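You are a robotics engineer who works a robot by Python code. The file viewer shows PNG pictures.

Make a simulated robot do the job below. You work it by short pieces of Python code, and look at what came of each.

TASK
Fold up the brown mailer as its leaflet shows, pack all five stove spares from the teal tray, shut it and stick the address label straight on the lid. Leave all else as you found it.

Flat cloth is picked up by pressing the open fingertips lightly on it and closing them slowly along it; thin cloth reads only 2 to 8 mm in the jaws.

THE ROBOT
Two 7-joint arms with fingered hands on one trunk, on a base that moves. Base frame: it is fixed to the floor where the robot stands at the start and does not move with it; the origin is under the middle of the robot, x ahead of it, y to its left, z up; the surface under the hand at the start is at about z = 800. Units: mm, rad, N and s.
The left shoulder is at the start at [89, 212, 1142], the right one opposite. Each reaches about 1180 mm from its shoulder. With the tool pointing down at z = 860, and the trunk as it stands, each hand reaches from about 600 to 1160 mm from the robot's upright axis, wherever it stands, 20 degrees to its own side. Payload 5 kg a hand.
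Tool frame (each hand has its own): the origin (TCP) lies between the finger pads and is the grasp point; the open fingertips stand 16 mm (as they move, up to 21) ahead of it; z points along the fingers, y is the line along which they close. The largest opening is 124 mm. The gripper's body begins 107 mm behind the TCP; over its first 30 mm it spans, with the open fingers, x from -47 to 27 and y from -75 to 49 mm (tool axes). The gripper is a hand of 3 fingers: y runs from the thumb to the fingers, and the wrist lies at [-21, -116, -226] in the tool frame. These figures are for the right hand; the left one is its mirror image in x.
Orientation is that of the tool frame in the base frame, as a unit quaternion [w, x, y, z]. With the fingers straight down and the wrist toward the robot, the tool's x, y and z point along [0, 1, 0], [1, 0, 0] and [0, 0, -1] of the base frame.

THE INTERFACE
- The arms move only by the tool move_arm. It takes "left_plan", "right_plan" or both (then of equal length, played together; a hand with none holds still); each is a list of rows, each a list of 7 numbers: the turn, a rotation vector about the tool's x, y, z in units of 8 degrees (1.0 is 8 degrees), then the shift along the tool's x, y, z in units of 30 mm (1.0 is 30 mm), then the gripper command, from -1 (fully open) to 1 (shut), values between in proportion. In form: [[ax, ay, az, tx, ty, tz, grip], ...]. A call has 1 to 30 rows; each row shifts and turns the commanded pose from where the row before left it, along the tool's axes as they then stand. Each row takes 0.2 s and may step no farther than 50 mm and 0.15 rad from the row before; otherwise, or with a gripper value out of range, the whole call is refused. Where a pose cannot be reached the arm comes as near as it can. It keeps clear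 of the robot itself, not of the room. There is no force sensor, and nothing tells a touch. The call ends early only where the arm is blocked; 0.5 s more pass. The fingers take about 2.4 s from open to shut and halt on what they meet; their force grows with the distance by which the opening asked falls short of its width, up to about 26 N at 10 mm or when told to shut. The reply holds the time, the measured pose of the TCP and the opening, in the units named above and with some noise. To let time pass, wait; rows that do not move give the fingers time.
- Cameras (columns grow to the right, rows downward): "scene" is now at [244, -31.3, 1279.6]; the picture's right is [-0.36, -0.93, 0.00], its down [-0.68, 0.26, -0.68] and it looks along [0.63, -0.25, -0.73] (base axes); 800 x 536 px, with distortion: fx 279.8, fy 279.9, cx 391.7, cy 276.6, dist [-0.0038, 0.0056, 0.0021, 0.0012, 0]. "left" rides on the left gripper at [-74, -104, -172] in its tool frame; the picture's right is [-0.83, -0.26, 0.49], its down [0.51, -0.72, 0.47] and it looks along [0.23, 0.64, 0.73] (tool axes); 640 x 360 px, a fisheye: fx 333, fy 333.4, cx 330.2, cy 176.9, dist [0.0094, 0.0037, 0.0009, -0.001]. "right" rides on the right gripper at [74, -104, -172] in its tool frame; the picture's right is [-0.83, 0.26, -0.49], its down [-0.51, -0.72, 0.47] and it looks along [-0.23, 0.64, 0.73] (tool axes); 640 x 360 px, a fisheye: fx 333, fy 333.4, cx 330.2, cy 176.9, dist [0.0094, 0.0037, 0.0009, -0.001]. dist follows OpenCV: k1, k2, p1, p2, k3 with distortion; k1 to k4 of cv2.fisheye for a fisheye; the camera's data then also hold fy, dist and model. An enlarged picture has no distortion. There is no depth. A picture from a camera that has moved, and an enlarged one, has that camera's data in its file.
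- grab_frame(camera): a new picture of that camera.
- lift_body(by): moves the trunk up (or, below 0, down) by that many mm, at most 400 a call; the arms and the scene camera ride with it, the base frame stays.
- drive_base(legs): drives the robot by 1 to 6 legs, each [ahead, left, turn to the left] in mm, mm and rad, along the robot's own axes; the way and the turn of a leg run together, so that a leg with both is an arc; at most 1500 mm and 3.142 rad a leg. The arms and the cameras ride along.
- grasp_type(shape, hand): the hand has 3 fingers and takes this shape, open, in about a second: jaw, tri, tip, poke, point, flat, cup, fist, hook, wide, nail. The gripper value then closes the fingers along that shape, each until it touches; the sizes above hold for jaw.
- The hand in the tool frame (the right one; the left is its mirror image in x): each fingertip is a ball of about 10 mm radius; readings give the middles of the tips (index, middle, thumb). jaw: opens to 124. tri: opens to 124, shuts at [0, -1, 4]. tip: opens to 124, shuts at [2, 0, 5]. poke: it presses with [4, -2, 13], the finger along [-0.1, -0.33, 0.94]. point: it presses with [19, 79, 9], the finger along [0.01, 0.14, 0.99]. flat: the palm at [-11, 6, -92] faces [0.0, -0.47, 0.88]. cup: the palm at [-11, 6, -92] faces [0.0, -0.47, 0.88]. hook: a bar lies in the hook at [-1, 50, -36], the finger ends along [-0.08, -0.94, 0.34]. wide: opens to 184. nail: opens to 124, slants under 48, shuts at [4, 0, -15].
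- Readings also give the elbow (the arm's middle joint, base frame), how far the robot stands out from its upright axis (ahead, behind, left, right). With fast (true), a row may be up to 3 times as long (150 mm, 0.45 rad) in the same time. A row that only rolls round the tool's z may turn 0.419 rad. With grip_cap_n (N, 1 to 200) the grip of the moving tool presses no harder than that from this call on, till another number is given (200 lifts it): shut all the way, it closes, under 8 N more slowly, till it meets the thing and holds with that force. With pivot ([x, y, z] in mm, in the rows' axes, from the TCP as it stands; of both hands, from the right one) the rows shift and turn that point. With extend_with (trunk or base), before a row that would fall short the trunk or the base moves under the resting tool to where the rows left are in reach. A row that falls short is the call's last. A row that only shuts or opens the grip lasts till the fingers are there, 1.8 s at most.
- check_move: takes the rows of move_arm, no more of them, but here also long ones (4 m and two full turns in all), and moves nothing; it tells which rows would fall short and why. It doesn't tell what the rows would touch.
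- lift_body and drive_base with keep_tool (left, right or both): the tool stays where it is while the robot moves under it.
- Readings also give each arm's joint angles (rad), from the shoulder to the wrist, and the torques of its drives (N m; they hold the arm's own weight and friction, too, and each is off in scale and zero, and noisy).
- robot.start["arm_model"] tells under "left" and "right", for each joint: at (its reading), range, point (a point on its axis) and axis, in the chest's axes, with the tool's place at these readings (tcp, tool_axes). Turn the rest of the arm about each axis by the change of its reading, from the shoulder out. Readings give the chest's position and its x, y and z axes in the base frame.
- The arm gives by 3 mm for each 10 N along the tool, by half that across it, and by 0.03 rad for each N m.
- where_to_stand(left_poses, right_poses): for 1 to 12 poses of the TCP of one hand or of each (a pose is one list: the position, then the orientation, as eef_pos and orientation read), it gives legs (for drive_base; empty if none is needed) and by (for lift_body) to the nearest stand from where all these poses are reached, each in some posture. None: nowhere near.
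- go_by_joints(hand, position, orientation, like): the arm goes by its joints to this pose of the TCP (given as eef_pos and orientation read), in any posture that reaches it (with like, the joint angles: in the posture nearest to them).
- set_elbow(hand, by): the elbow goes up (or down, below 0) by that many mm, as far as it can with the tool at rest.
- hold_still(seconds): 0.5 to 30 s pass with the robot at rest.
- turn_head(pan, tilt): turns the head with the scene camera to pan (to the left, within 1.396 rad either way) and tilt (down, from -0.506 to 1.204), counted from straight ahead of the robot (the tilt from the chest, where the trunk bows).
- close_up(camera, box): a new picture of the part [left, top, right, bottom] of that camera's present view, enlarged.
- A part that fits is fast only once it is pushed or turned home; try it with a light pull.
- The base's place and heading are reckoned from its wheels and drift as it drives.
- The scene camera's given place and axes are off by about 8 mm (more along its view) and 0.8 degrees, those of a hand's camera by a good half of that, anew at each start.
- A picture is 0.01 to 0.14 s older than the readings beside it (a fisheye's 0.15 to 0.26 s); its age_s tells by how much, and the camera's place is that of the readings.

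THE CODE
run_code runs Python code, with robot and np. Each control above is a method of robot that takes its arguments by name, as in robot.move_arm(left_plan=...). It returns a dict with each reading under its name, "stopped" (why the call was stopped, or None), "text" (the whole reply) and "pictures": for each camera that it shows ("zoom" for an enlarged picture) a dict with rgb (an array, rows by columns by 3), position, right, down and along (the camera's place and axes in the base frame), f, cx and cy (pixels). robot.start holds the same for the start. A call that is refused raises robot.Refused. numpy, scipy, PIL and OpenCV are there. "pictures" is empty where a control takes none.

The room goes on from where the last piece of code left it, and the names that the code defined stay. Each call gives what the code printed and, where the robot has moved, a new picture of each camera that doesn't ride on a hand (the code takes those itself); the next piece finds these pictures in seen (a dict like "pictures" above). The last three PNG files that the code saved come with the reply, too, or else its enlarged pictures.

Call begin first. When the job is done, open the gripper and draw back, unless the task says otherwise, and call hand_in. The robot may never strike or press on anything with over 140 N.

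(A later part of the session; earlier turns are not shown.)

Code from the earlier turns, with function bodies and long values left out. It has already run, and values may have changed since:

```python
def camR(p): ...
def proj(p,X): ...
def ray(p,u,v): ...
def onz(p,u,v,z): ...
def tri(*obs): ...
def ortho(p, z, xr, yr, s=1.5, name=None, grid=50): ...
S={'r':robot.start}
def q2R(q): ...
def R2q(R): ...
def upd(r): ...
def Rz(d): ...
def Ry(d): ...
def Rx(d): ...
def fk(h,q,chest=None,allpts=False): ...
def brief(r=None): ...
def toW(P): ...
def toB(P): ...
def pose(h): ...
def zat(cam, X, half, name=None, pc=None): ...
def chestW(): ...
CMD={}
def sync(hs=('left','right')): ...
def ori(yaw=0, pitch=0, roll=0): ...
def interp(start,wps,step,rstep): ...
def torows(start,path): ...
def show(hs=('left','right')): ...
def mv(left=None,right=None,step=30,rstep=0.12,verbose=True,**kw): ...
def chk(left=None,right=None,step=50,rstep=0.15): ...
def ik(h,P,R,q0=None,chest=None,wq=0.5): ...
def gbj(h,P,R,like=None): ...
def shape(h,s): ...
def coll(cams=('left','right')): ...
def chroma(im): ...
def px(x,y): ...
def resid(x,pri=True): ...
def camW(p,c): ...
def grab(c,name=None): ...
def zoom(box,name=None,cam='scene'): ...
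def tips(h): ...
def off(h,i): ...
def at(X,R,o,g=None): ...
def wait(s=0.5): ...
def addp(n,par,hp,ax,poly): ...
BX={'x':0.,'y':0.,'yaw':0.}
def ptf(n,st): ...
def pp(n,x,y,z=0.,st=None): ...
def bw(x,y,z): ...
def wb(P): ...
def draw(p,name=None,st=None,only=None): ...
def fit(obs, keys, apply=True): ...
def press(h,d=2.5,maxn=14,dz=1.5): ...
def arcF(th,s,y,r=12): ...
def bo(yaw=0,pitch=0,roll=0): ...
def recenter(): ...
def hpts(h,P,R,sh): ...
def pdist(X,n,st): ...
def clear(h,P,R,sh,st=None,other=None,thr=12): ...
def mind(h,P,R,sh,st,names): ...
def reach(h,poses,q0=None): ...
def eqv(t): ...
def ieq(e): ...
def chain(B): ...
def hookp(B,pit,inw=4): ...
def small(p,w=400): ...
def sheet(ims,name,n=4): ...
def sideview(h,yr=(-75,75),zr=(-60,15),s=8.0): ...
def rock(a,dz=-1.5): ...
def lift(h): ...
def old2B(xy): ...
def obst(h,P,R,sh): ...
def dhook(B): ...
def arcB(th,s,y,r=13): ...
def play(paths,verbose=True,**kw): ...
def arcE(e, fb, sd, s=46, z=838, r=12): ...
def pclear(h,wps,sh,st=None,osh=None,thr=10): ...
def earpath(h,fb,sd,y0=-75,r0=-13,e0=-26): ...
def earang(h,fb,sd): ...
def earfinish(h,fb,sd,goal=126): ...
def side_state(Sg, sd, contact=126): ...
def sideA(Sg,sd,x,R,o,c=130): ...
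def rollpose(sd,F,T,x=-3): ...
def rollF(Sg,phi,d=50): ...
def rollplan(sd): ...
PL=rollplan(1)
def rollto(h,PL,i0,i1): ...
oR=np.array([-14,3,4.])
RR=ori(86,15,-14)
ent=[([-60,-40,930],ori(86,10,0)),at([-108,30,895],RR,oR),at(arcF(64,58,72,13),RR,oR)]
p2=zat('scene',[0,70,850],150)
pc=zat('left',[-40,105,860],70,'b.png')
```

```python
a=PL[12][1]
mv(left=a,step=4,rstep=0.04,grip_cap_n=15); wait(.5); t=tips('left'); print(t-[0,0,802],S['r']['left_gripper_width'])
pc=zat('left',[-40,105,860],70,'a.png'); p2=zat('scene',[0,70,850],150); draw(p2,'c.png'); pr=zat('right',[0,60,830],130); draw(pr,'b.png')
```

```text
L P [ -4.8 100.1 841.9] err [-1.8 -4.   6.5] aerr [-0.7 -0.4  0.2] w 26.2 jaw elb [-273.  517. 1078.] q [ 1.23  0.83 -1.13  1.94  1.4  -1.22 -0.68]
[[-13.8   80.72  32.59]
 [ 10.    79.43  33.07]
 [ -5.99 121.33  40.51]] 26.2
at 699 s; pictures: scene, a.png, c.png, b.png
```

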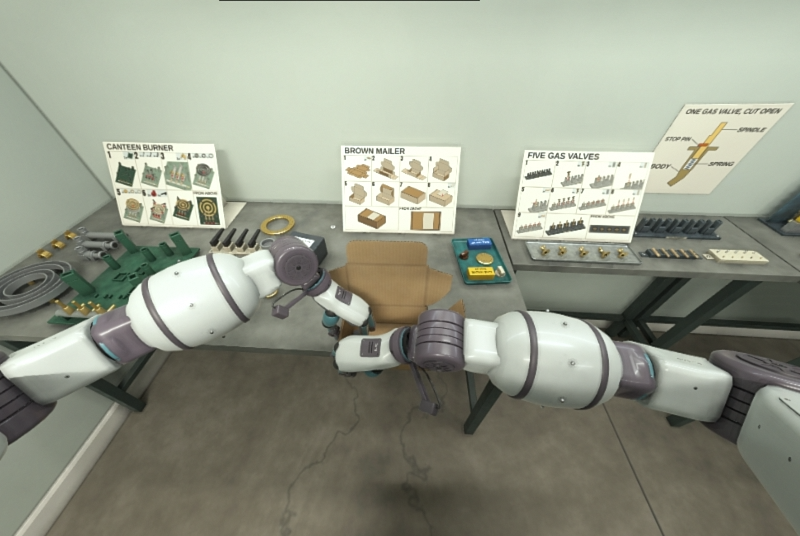

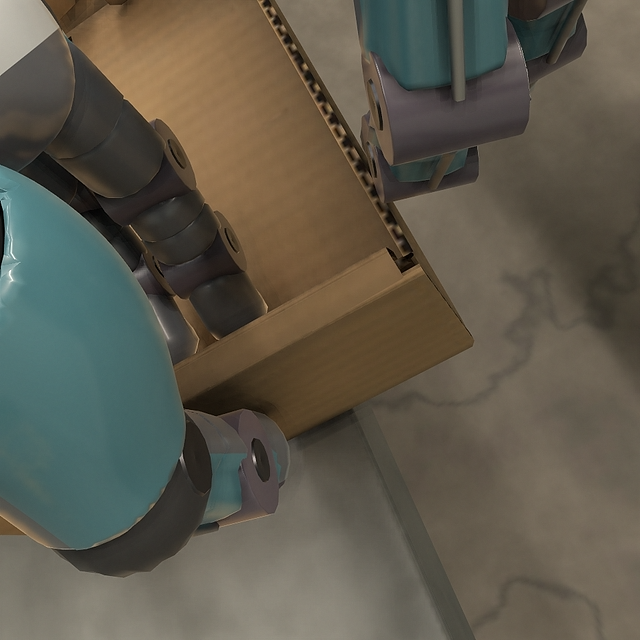

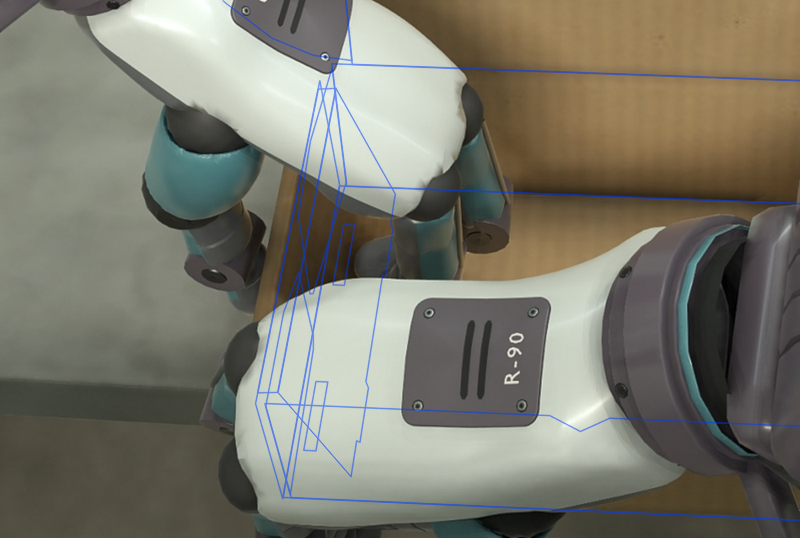

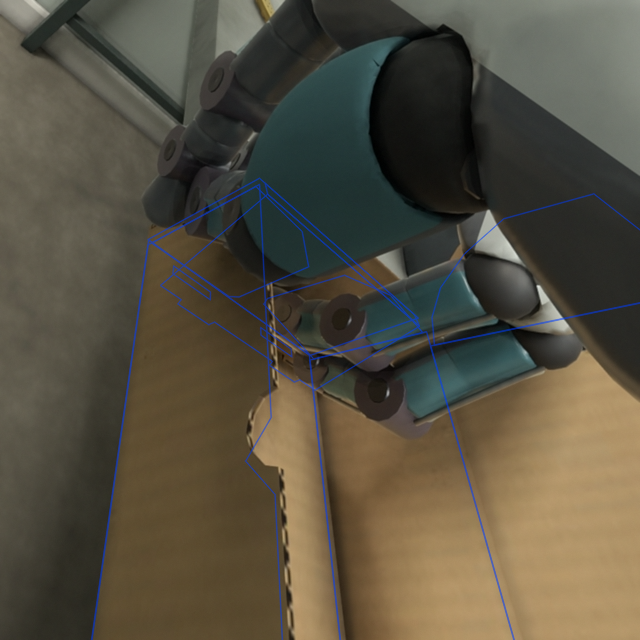

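```python
P,R=CMD['left']; mv(left=(P+[0,-5,5],R,0.62),step=3,grip_cap_n=6); wait(.5); print(tips('left')-[0,0,802],S['r']['left_gripper_width'])
mv(right=[at(arcF(70,58,72,13),RR,oR),at([-108,30,900],RR,oR),([-60,-60,950],ori(86,10,0))],step=15); wait(.5)
BX.update(Sl=88,Ul=70,Il=90,F=85)
p2=zat('scene',[0,60,850],170); draw(p2,'c.png'); pr=zat('right',[0,95,840],100,'b.png')
RB=ori(68,10,42); oB=np.array([6,5,5.])
ent=[([-20,-220,1000],ori(80,10,10)),at([130,-230,980],ori(72,10,30),oB),at([140,-130,900],RB,oB),at([120,-30,858],RB,oB),at(arcB(72,55,10),RB,oB)]
pclear('right',ent,'shut',osh=0.6); chk(right=ent)
```

```text
L P [ -5.3 100.1 841.5] err [-2.3  1.   1.1] aerr [-0.4 -0.2  0.3] w 25.5 jaw elb [-273.  515. 1079.] q [ 1.23  0.83 -1.13  1.94  1.39 -1.23 -0.67]
[[-13.41  80.87  32.34]
 [  9.8   80.46  31.39]
 [ -5.88 124.18  39.78]] 27.1
R P [-59.1 -59.6 949.6] err [ 0.9  0.4 -0.4] aerr [0.3 0.1 0.1] w 0.0 jaw elb [-225. -620. 1163.] q [ 1.46  1.   -1.35  2.21  1.52 -0.78 -0.38]
B/i2:10@[101.   2. 849.] | table/m2:26@[101.   2. 849.] | other:m0/i2:69@[101.   2. 849.]
every row is in reach
right fingertips at the last pose, as now bent (base frame): [[590.0, -339.0, 853.0], [611.0, -338.0, 835.0], [604.0, -338.0, 848.0]]
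at 706 s; pictures: scene, c.png, b.png
```

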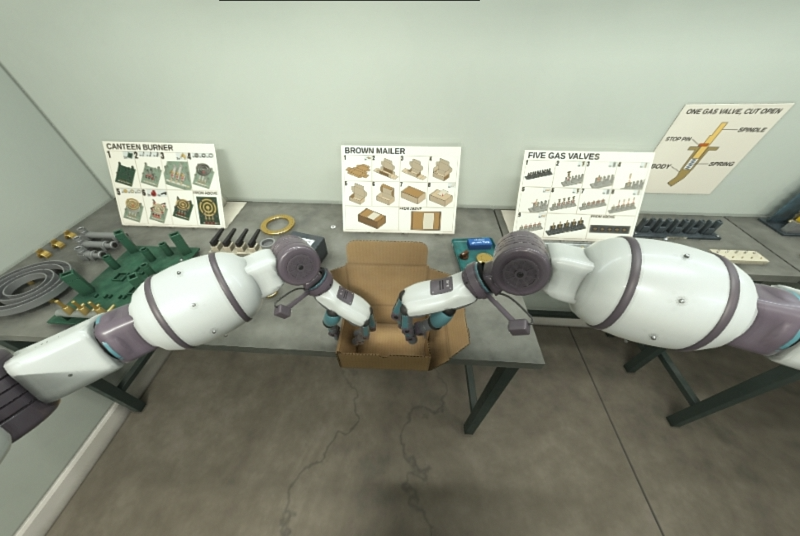

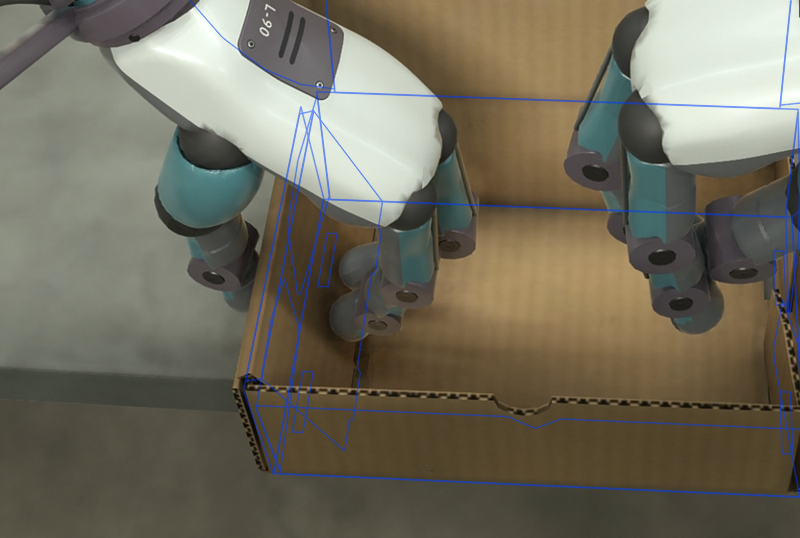

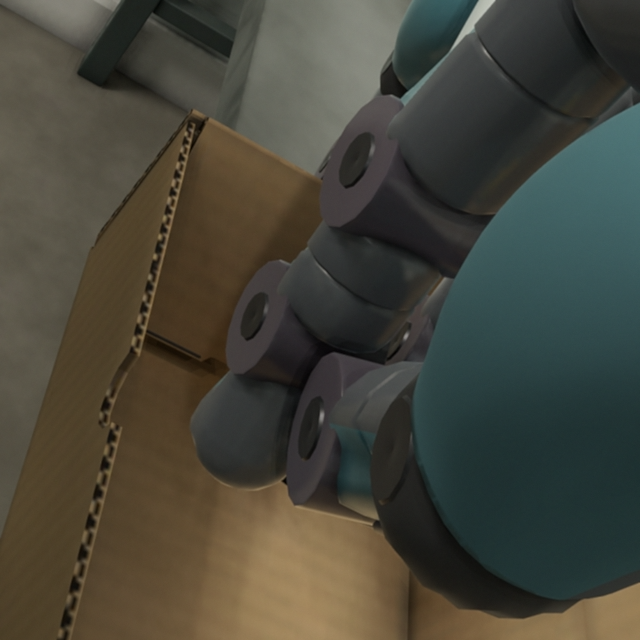

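```python
BX.update(F=90,y=4)
w=([20,-70,950],ori(62,15,0)); pclear('right',[w],'shut',osh=0.6)
mv(right=w); wait(.5)
pr=zat('right',[0,85,815],75,'a.png'); pr2=zat('right',[55,105,860],50,'b.png'); p2=zat('scene',[0,85,815],90,'c.png')
```

```text
other:m0/i1:71@[  7. -68. 950.] | table/t2:134@[-33. -63. 950.]
R P [ 18.6 -69.3 948.7] err [-1.4  0.7 -1.3] aerr [0.1 0.4 0.1] w 0.0 jaw elb [-239. -623. 1150.] q [ 1.37  1.02 -1.28  2.19  1.09 -0.67  0.16]
at 708 s; pictures: scene, a.png, b.png, c.png
```

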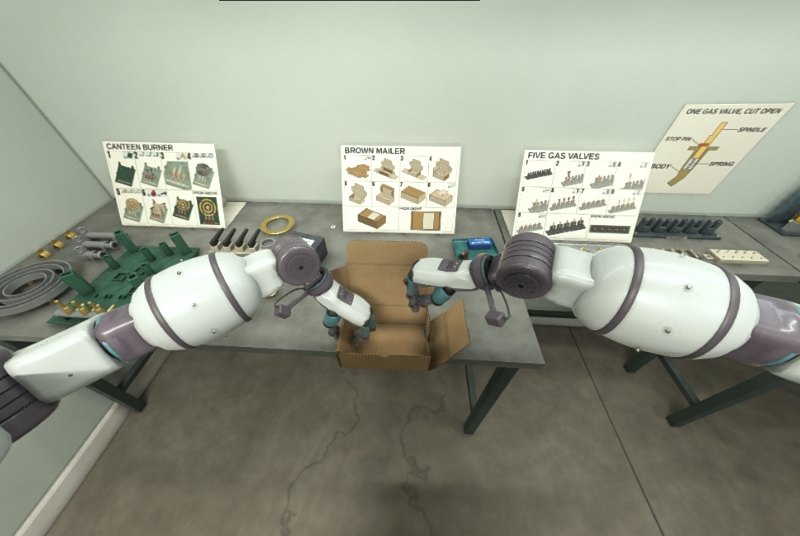

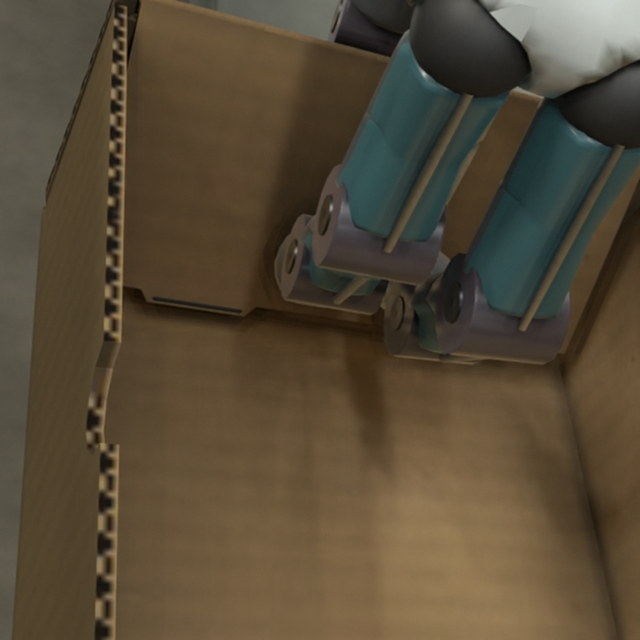

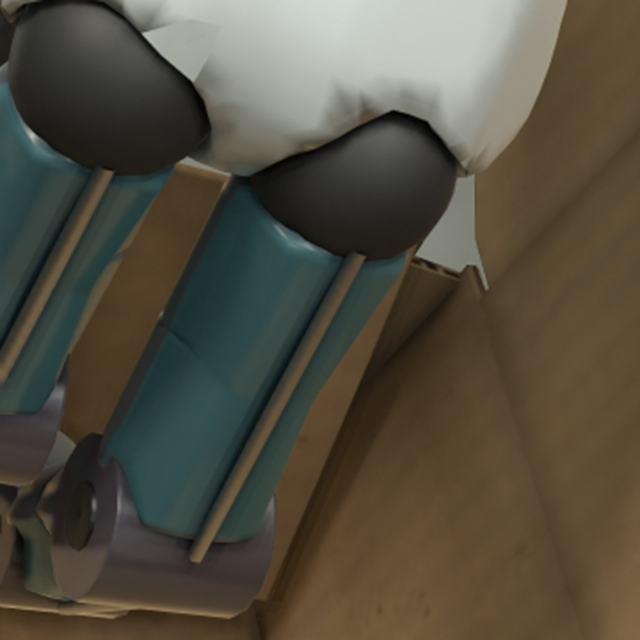

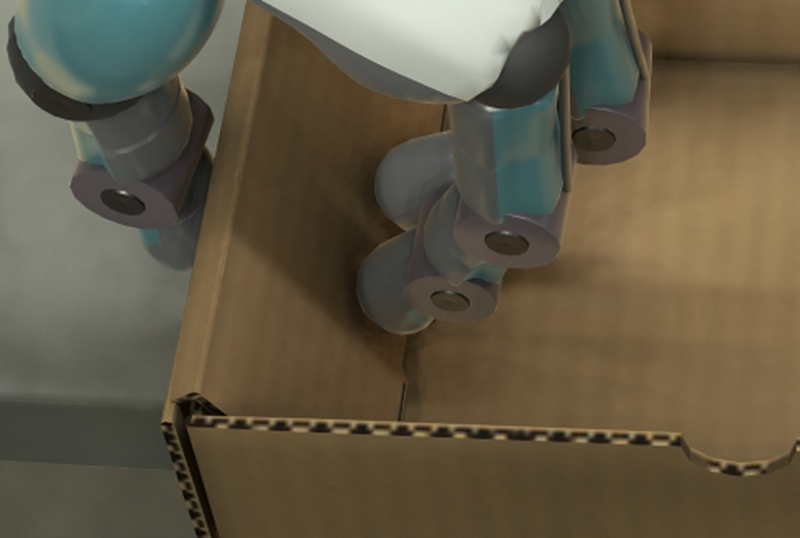

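```python
ent=[([-10,-220,1000],ori(75,10,10)),at([130,-230,980],ori(72,10,30),oB),at([140,-130,900],RB,oB),at([120,-20,858],RB,oB),at(arcB(72,56,40),RB,oB)]
m=pclear('right',ent,'shut',osh=0.6)
mv(right=ent,step=20)
pl=zat('left',[60,110,860],70,'a.png')
mv(right=[at(arcB(B,56,40),RB,oB) for B in(80,85,90)],step=3); wait(.5); print(tips('right')[0])
BX['B']=90
p2=zat('scene',[20,30,870],220); draw(p2,'c.png'); pl=zat('left',[60,110,860],70,'b.png')
```

```text
T/cam:2@[102.  36. 850.] | lid/cam:4@[102.  36. 850.] | Dr/cam:7@[102.  36. 850.] | table/m2:27@[102.  36. 850.] | other:m1/i2:62@[102.  36. 850.]
R P [101.8  36.6 848.9] err [ 0.2  0.7 -1.3] aerr [-0.3  0.1 -0.1] w 0.0 jaw elb [-131. -461. 1077.] q [ 1.4   0.58 -1.34  1.37  2.16 -0.91 -0.48]
R P [ 86.8  35.4 856.2] err [ 1.8 -0.6 -0.8] aerr [-0.3  0.  -0.3] w 0.0 jaw elb [-137. -475. 1080.] q [ 1.39  0.61 -1.35  1.44  2.14 -0.89 -0.44]
[ 77.79  39.59 861.47]
at 718 s; pictures: scene, a.png, c.png, b.png
```

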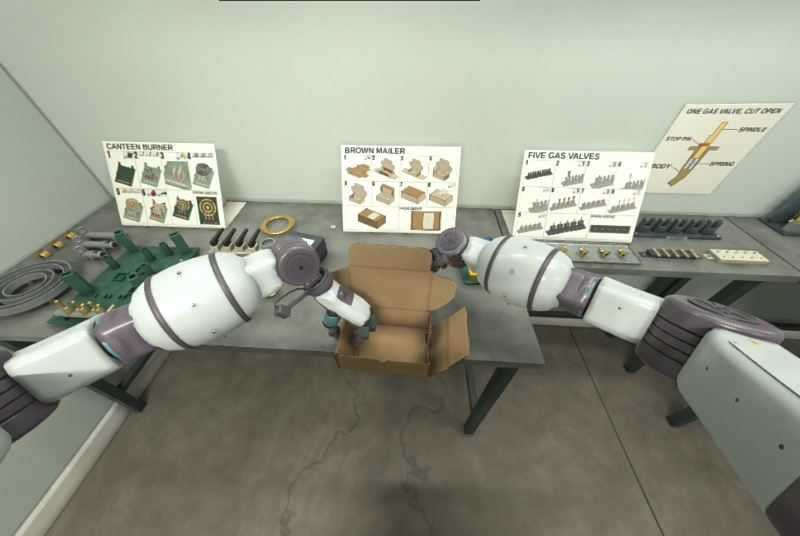

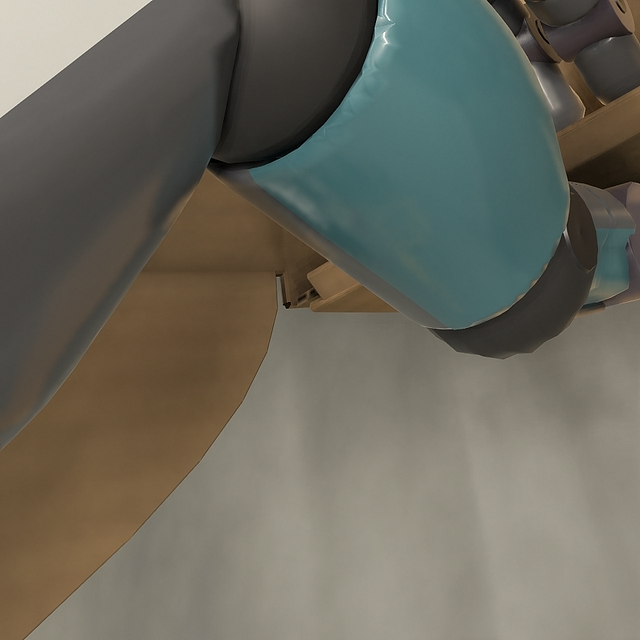

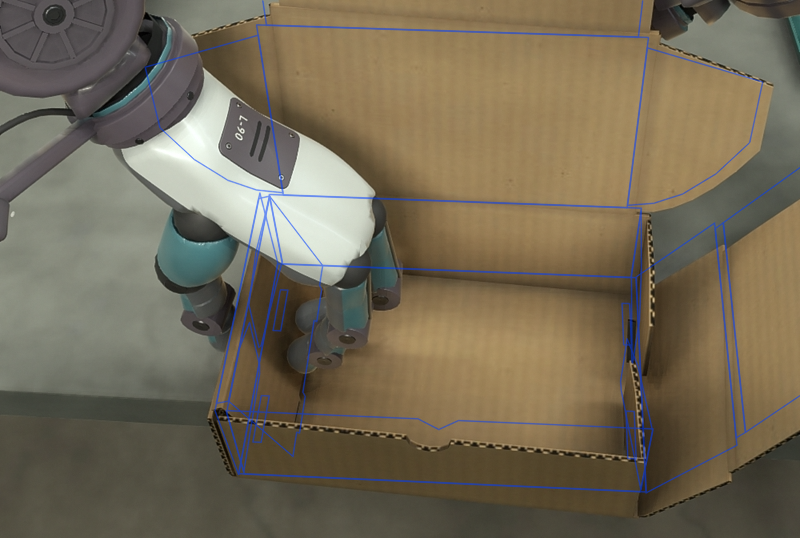

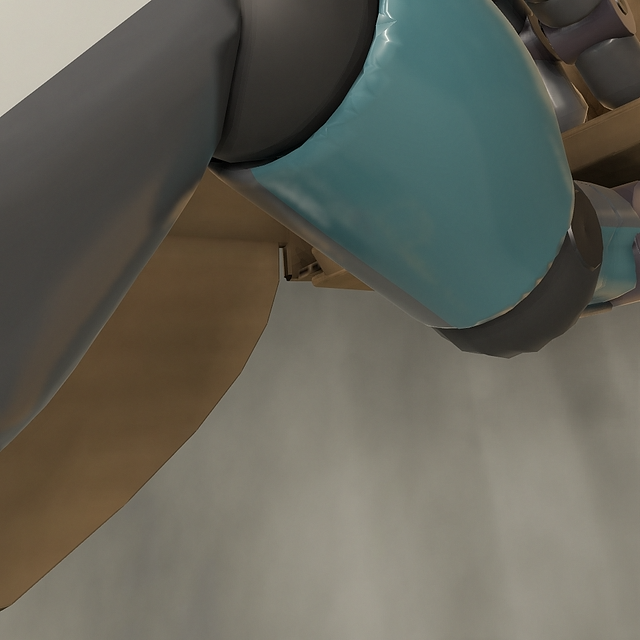

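```python
fit([(p2,642,460,'F',-136,-105.5),(p2,428,448,'F',-126,0),(p2,218,417,'F',-136,105.5),(p2,731,483,'Sr',-68,-177.5),(p2,640,516,'base',-67.5,-108.5),(p2,648,213,'B',136,-105.5),(p2,632,340,'base',35,-101.7),(p2,235,475,'base',-67.5,108.5),(p2,209,416,'Sl',-68,177.5),(p2,660,33,'lid',266,-97.5),(p2,269,5,'lid',266,97.5)],['x','y','yaw','F','B','Sr','Sl','lid'])
print(wb(tips('left')[0]),wb(tips('left')[1]),wb(tips('left')[2]),wb(tips('right')[0]))
for R in(ori(68,10,42),ori(75,10,48),ori(80,5,45)):
    R=Rz(BX['yaw'])@R; a=at(arcB(90,56,70),R,oB); print(clear('right',a[0],R,'shut',dict(BX,B=90),(CMD['left'][0],CMD['left'][1],0.5),thr=20),obst('right',a[0],R,'shut')); reach('right',[a],S['r']['right_joint angles'])
```

```text
{'x': -8.2, 'y': 4.0, 'yaw': -3.3, 'F': 88.0, 'B': 80.3, 'Sr': 53.7, 'Sl': 89.2, 'lid': 4.0} res [1.65 0.48 0.82 3.02 0.82 0.5  2.83 2.18 1.46 1.11 1.6 ]
[ -9.41  75.32 833.44] [ 13.95  76.63 833.87] [ -4.44 118.45 841.69] [ 83.74  40.53 861.47]
T/cam:-8 B/i2:1 B/t2:1 B/t1:3 lid/t1:3 lid/t2:3 lid/cam:4 lid/i2:4 B/i1:6 lid/i1:6 Dr/cam:11 T/stalk:11 lid/t0:15 B/m2:17 Dl/i1:18 Dl/i2:18 Il/i2:19 lid/stalk:19 table/m2:34 other:m1/t2:39 
[ 80.  61. 857.] e 0.0 [ 1.39  0.6  -1.37  1.49  2.1  -0.79 -0.36] elb [-132. -471. 1079.] wr [ 151. -142.  993.]
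B/i2:1 B/t2:2 lid/i2:5 B/i1:7 lid/i1:7 B/t1:8 lid/t2:8 lid/t1:9 B/m2:16 Dl/i1:18 Dl/i2:18 Il/i2:19 table/m2:32 other:m1/t2:40 
[ 81.  61. 856.] e 0.0 [ 1.38  0.52 -1.33  1.33  2.22 -1.   -0.48] elb [-122. -438. 1066.] wr [ 189. -136.  976.]
B/i2:1 B/t2:4 lid/i2:4 B/i1:6 lid/i1:6 lid/t2:10 B/t1:13 lid/t1:13 Dl/i1:16 Dl/i2:16 B/m2:17 Il/i2:19 table/m2:33 other:m1/i2:41 
[ 82.  62. 857.] e 0.0 [ 1.45  0.46 -1.37  1.25  2.19 -1.13 -0.52] elb [ -99. -409. 1084.] wr [ 214. -108.  994.]
at 718 s; pictures: none, as the robot has not moved
```

```python
mv(right=at(arcB(70,56,45),RB,oB),step=6,verbose=False)
recenter(); PL=rollplan(1)
F,U=rollF(90,228,48); a=rollpose(1,F,(119,40))
mv(left=(None,None,0.45),grip_cap_n=10,verbose=False); mv(left=a,step=3,rstep=0.04); wait(.5); print(tips('left')-[0,0,802],S['r']['left_gripper_width'])
RB=ori(75,10,48)
mv(right=at(arcB(70,56,72),RB,oB),step=8,rstep=0.05,verbose=False)
pl=zat('left',[60,110,860],70,'a.png')
mv(right=[at(arcB(B,56,72),RB,oB) for B in(80,86,92)],step=3); wait(.5); print(tips('right')[0])
BX.update(B=90,Ul=65,Il=70)
p2=zat('scene',[20,30,870],220); draw(p2,'c.png'); pl=zat('left',[60,110,860],70,'b.png')
```

```text
L P [ -4.8  90.  848.7] err [-1.8 -0.3  0.8] aerr [-0.1 -0.5  0.3] w 36.0 jaw elb [-325.  510. 1068.] q [ 1.15  0.87 -1.04  1.9   1.61 -1.12 -0.91]
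[[-12.58  60.33  42.94]
 [ 10.71  60.79  43.72]
 [ -4.67 120.07  39.43]] 38.3
R P [ 83.1  64.2 856. ] err [-0.7 -0.4 -0.7] aerr [-0.1  0.   0.1] w 0.0 jaw elb [ -88. -447. 1068.] q [ 1.39  0.52 -1.34  1.34  2.22 -0.99 -0.48]
[ 74.88  66.73 862.13]
at 727 s; pictures: scene, a.png, c.png, b.png
```

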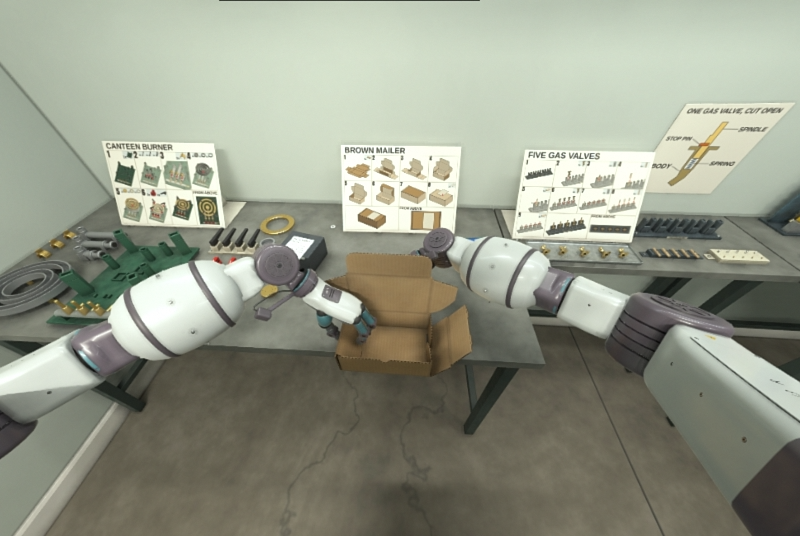

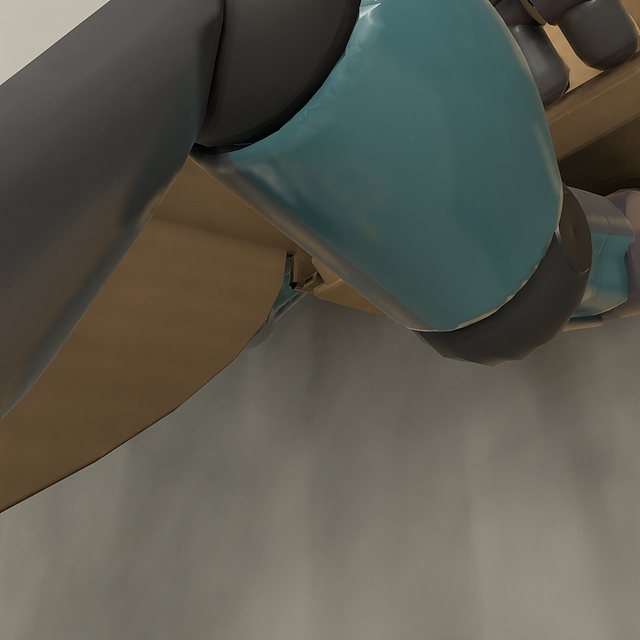

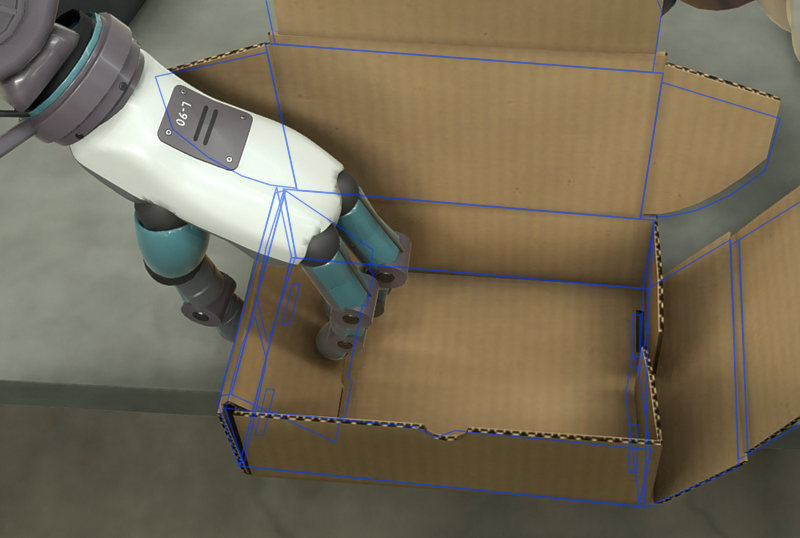

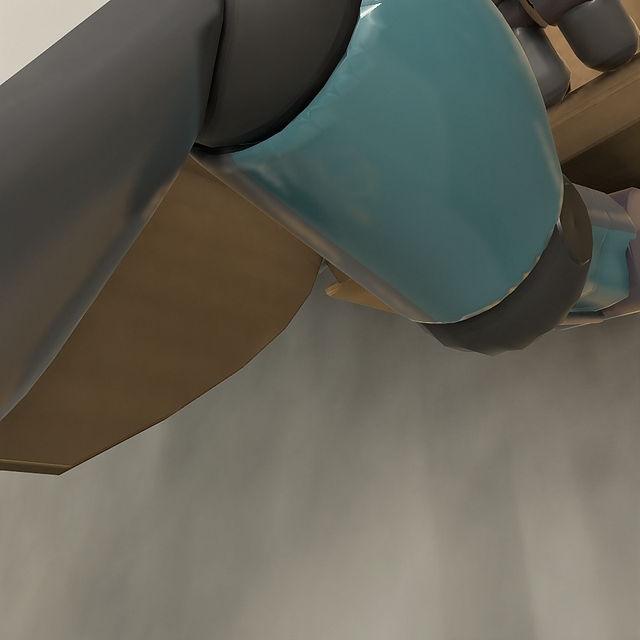

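```python
fit([(p2,661,442,'F',-136,-105.5),(p2,446,438,'F',-126,0),(p2,230,408,'F',-136,105.5),(p2,748,459,'Sr',-68,-177.5),(p2,655,503,'base',-67.5,-108.5),(p2,655,218,'B',136,-105.5),(p2,641,331,'base',35,-101.7),(p2,249,474,'base',-67.5,108.5),(p2,220,406,'Sl',-68,177.5),(p2,666,53,'lid',266,-97.5),(p2,267,34,'lid',266,97.5)],['x','y','yaw','F','B','Sr','Sl','lid'])
def pinchto(h,sd,steps,cap=15):
    for phi,d,T in steps:
        F,U=rollF(90,phi,d); a=rollpose(sd,F,T)
        mv(**{h:a},step=3,rstep=0.04,verbose=False,grip_cap_n=cap); wait(.5)
        t=np.array([wb(x) for x in tips(h)])-[0,0,802]; w=S['r'][h+'_gripper_width']; wc=62*(1-a[2])
        print(phi,'F',((t[0]+t[1])/2).round(1),'want',F.round(1),'T',t[2].round(1),'err',(pose(h)[0]-CMD[h][0]).round(1),'w',w,'asked',round(wc,1))
        if w-wc>7: return False
    return True
ok=pinchto('left',1,[(240,45,(119,39)),(252,42,(119,39)),(262,40,(119,39))])
p2=zat('scene',[0,80,840],130); draw(p2,'c.png')
```

```text
{'x': -0.0, 'y': -3.0, 'yaw': 1.6, 'F': 89.3, 'B': 91.3, 'Sr': 53.7, 'Sl': 86.7, 'lid': -2.1} res [0.22 1.15 2.33 0.24 0.87 0.6  1.09 1.79 1.48 0.84 1.51]
240 F [-2.4 72.8 38.2] want [68.8 37.8] T [ -6.3 116.8  41.1] err [-3.1  0.5  1.1] w 26.0 asked 30.2
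252 F [-2.3 79.6 32.1] want [77.2 33.9] T [ -5.8 118.2  39.4] err [-2.8  1.1 -0.5] w 21.1 asked 22.1
262 F [ 0.3 85.6 30.8] want [84.1 31.5] T [ -3.8 117.   38.9] err [-1.1 -0.6 -0.7] w 14.2 asked 15.7
at 732 s; pictures: scene, c.png
```

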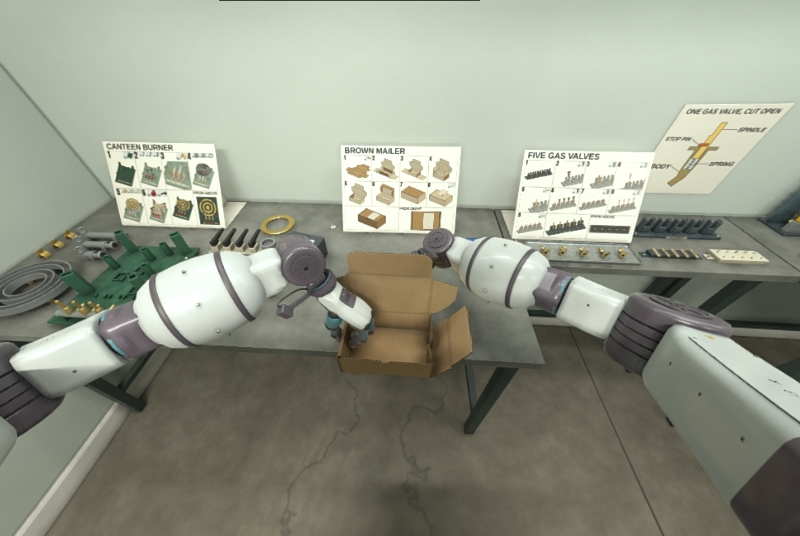

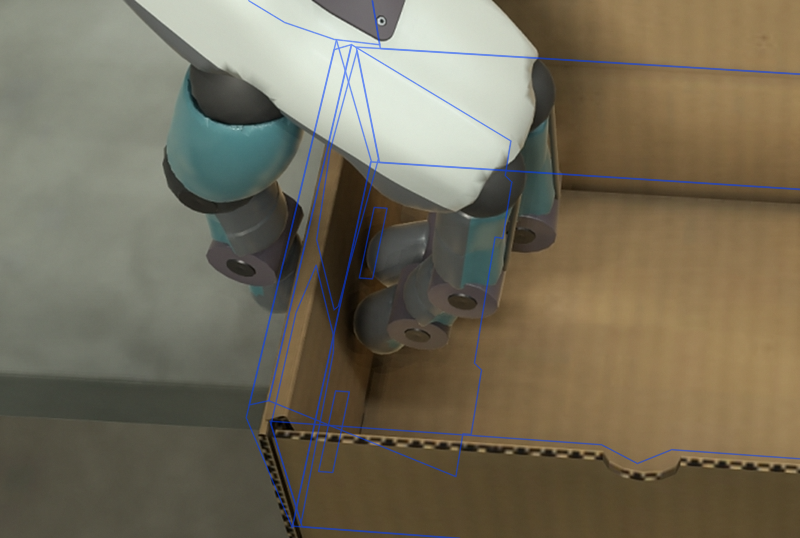

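```python
P,R=CMD['left']
mv(left=(P+[0,2,0],R,1.0),grip_cap_n=15); wait(1); print(tips('left')-[0,0,802],S['r']['left_gripper_width'])
ex=[at(arcB(70,56,60),RB,oB),at([125,-20,860],RB,oB),at([140,-130,905],RB,oB),at([130,-230,985],ori(72,10,30),oB),([-10,-220,1005],ori(75,10,10)),([10,-70,955],ori(62,15,0))]
pclear('right',ex,'shut',osh=0.9)
mv(right=ex,step=20); wait(.5)
pr=zat('right',[-5,95,815],75,'a.png'); p2=zat('scene',[0,30,850],220); draw(p2,'c.png')
```

```text
L P [ -8.6  99.4 840.2] err [-2.8 -0.1 -1. ] aerr [ 0.  -0.2  0.1] w 12.5 jaw elb [-287.  492. 1078.] q [ 1.25  0.82 -1.16  1.95  1.36 -1.27 -0.67]
[[-15.66  87.95  31.6 ]
 [  7.18  86.85  31.3 ]
 [ -9.36 111.43  38.44]] 12.2
table/m2:25@[102.  52. 848.] | other:m1/i2:53@[ 93.  58. 853.]
R P [  9.9 -69.4 955.2] err [-0.1  0.6  0.2] aerr [-0.   0.   0.1] w 0.0 jaw elb [-203. -647. 1152.] q [ 1.37  1.03 -1.29  2.26  0.94 -0.7   0.34]
at 743 s; pictures: scene, a.png, c.png
```

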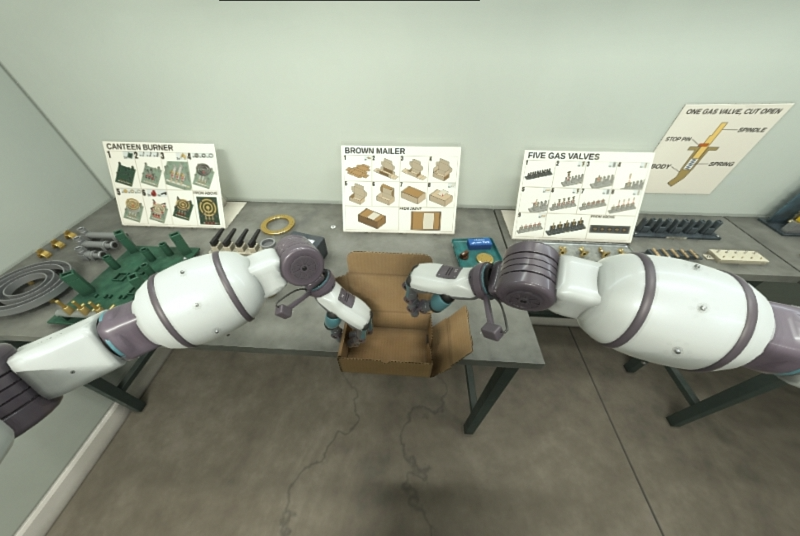

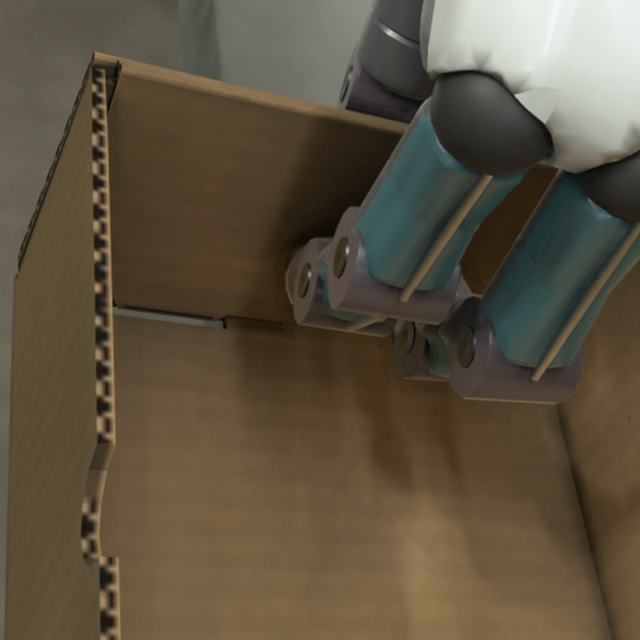

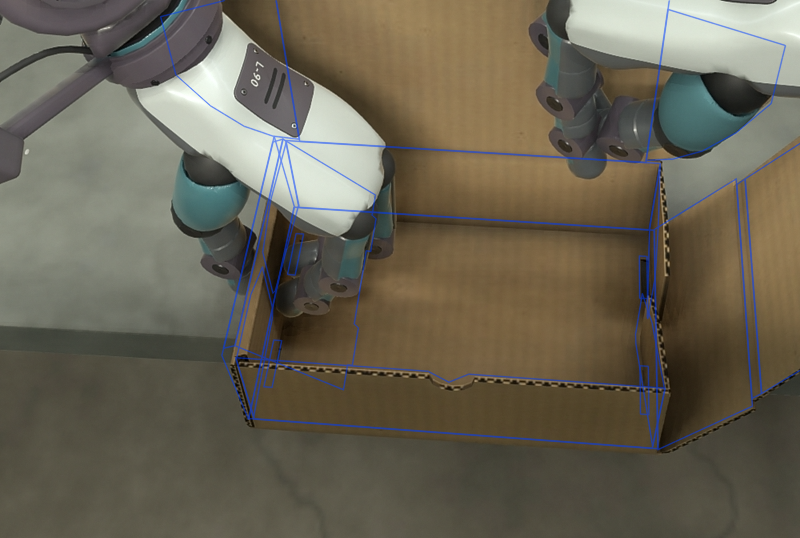

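```python
pr=zat('right',[-35,98,805],25,'a.png')
mv(left=(None,None,0.62)); wait(1); print(tips('left')-[0,0,802],S['r']['left_gripper_width'])
pr=zat('right',[-35,98,805],25,'b.png'); p2=zat('scene',[0,80,840],130,'c.png')
```

```text
L P [ -8.5  99.2 840.5] err [-2.7 -0.3 -0.7] aerr [ 0.1 -0.1  0.1] w 26.5 jaw elb [-287.  495. 1079.] q [ 1.25  0.82 -1.16  1.95  1.36 -1.27 -0.67]
[[-16.2   78.52  29.08]
 [  6.66  80.09  29.72]
 [ -8.99 118.67  39.44]] 21.7
at 746 s; pictures: scene, a.png, b.png, c.png
```

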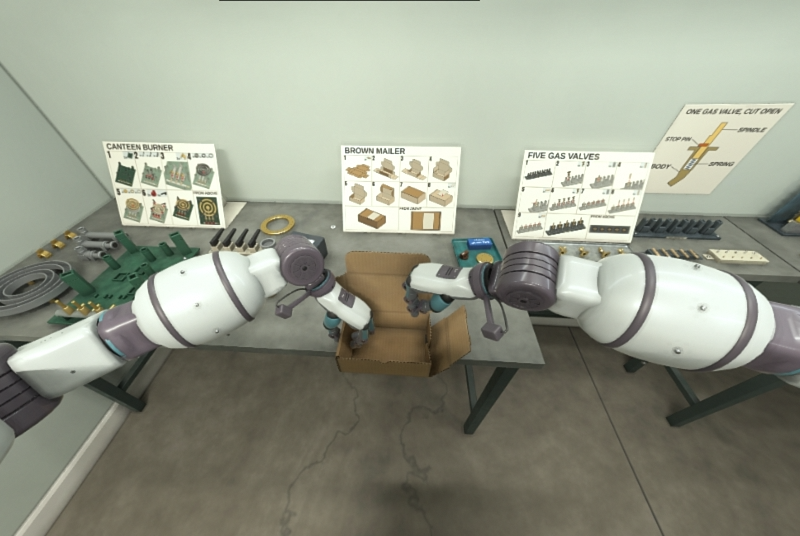

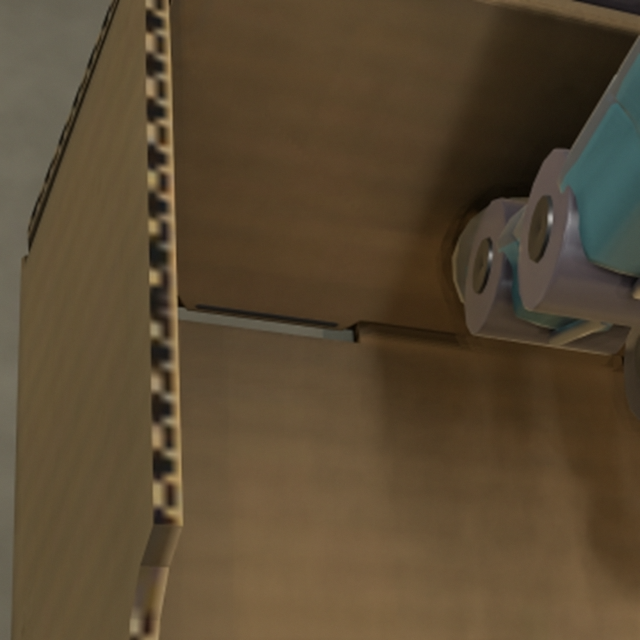

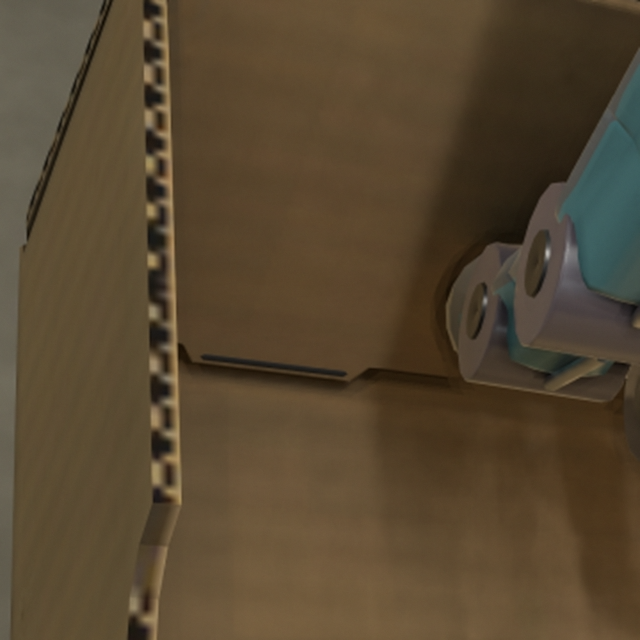

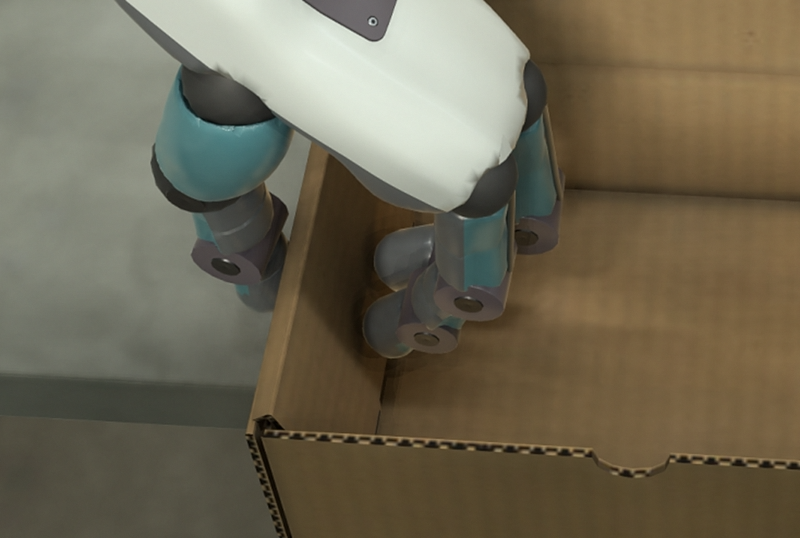

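```python
fit([(p2b,u,v,n,x,y) for p2b in [zat('scene',[0,30,850],220)] for u,v,n,x,y in ((668,391,'F',-136,-105.5),(452,387,'F',-126,0),(753,409,'Sr',-68,-177.5),(664,452,'base',-67.5,-108.5),(644,278,'base',35,-101.7),(252,427,'base',-67.5,108.5))],['x','y','yaw','F','Sr'])
C=bw(-3,104,838)
def pin(h,sd,pit,g,C): return at(C,ori(-90*sd+BX['yaw'],pit),[0,0,4],g)
print(tips('left'),C)
mv(left=pin('left',1,12,0.62,bw(-3,101,838)),step=3,rstep=0.05); print(tips('left'))
mv(left=pin('left',1,12,1.0,C),grip_cap_n=20); wait(1); print(tips('left')-[0,0,802],S['r']['left_gripper_width'])
ims=[small(zat('right',bw(-35,98,805),25),400)]
for pit in(3,-6,-15):
    mv(left=pin('left',1,pit,1.0,C),rstep=0.04); ims.append(small(zat('right',bw(-35,98,805),25),400))
sheet(ims,'a.png',2); p2=zat('scene',[0,80,840],130,'c.png')
```

```text
{'x': -3.3, 'y': -4.7, 'yaw': 2.3, 'F': 89.7, 'Sr': 55.5} res [0.76 0.33 0.9  1.05 0.98 0.63]
[[-16.2   78.52 831.08]
 [  6.66  80.09 831.72]
 [ -8.99 118.67 841.44]] [-10.53  99.08 838.  ]
L P [-11.7  96.6 840.6] err [-1.3 -0.3 -1.3] aerr [ 0.2 -0.3  0.2] w 21.6 jaw elb [-352.  521. 1060.] q [ 1.06  0.91 -0.98  1.89  1.74 -1.03 -1.03]
[[-19.02  73.83 840.16]
 [  3.81  75.9  840.47]
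 [-13.21 115.71 832.4 ]]
L P [-11.7  99.3 840.3] err [-1.1 -0.6 -1.6] aerr [ 0.3 -0.2  0.1] w 18.3 jaw elb [-354.  522. 1061.] q [ 1.06  0.92 -0.98  1.89  1.74 -1.03 -1.03]
[[-20.53  82.93  37.68]
 [  3.62  84.76  36.79]
 [-13.83 109.5   35.37]] 13.9
L P [-12.   99.  842.4] err [-1.5 -0.2  0.4] aerr [ 0.1 -0.2  0.1] w 12.1 jaw elb [-333.  517. 1072.] q [ 1.15  0.9  -1.06  1.93  1.59 -1.09 -0.87]
L P [-12.4  98.6 841.9] err [-1.9 -0.1 -0.1] aerr [-0.1 -0.   0.1] w 10.9 jaw elb [-311.  506. 1076.] q [ 1.22  0.86 -1.12  1.96  1.44 -1.19 -0.73]
L P [-13.3  96.7 843.2] err [-2.8 -1.3  1.3] aerr [-0.2  0.1  0.2] w 10.5 jaw elb [-276.  489. 1079.] q [ 1.27  0.8  -1.18  1.97  1.32 -1.31 -0.61]
at 753 s; pictures: scene, a.png, c.png
```

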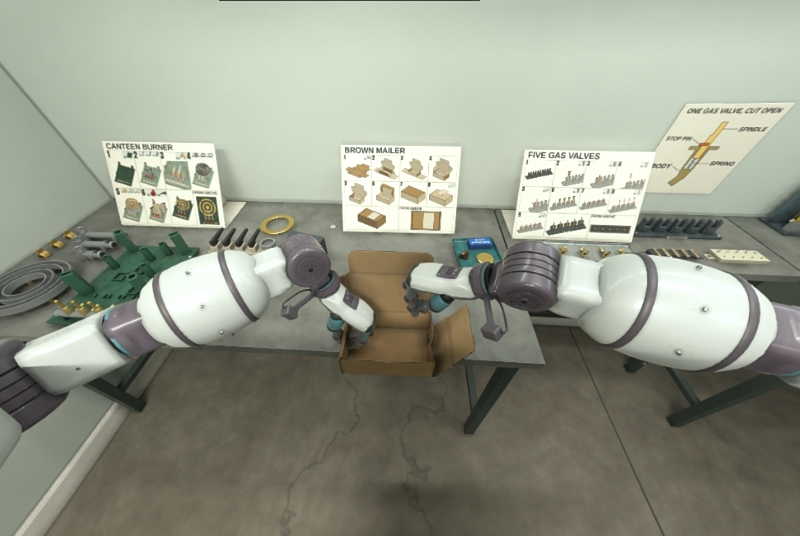

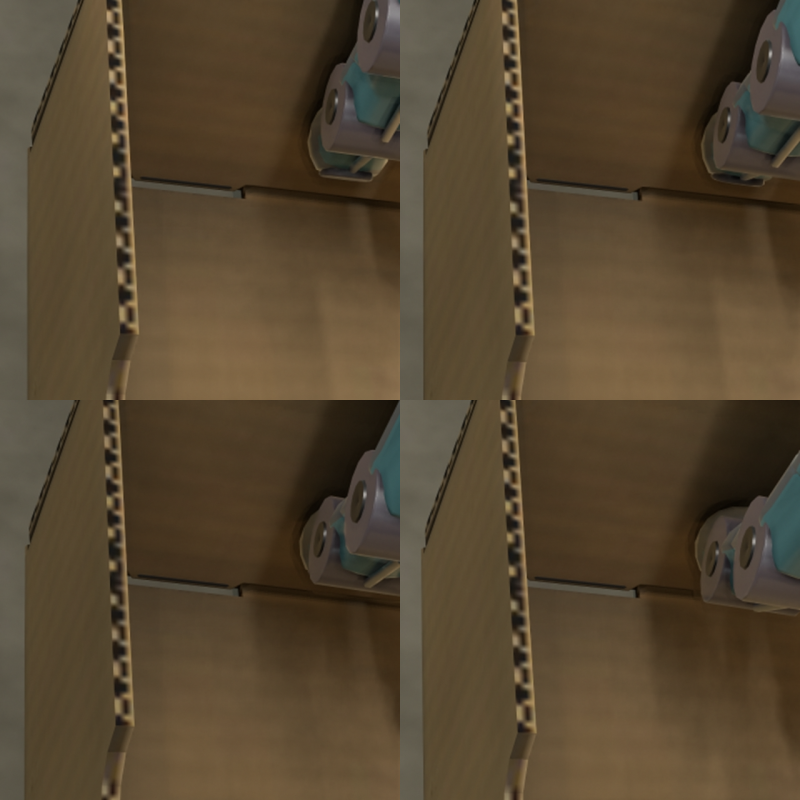

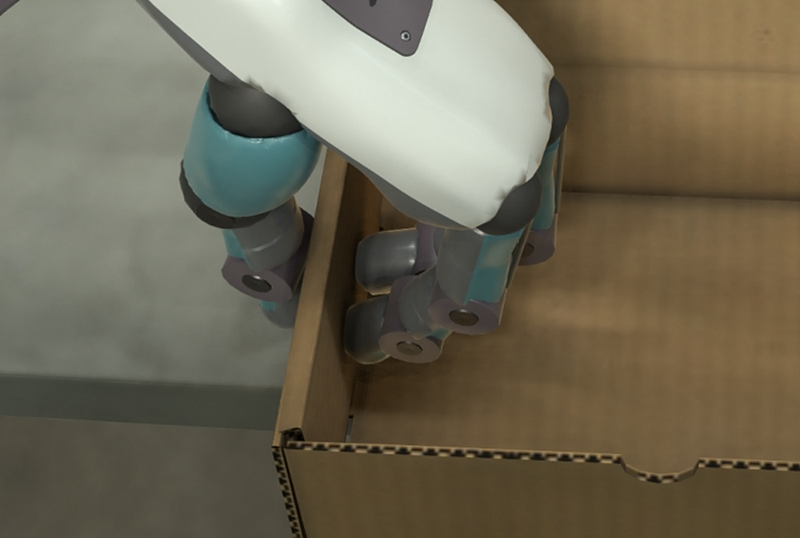

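```python
pa=zat('right',bw(-35,100,803),18); pb=zat('scene',bw(-66,104,868),30)
mv(left=(None,None,0.72)); wait(1); print(tips('left')-[0,0,802],S['r']['left_gripper_width'])
pc=zat('right',bw(-35,100,803),18); pd=zat('scene',bw(-66,104,868),30)
sheet([pa['rgb'],pc['rgb']],'a.png',2); sheet([small(pb,640),small(pd,640)],'b.png',2)
```

```text
L P [-13.3  97.2 843.2] err [-2.8 -0.8  1.3] aerr [0.1 0.1 0.3] w 18.2 jaw elb [-276.  489. 1079.] q [ 1.28  0.8  -1.18  1.97  1.32 -1.31 -0.61]
[[-22.33  82.31  32.97]
 [  2.62  81.84  32.4 ]
 [-14.43 108.8   42.58]] 18.2
at 756 s; pictures: scene, a.png, b.png
```

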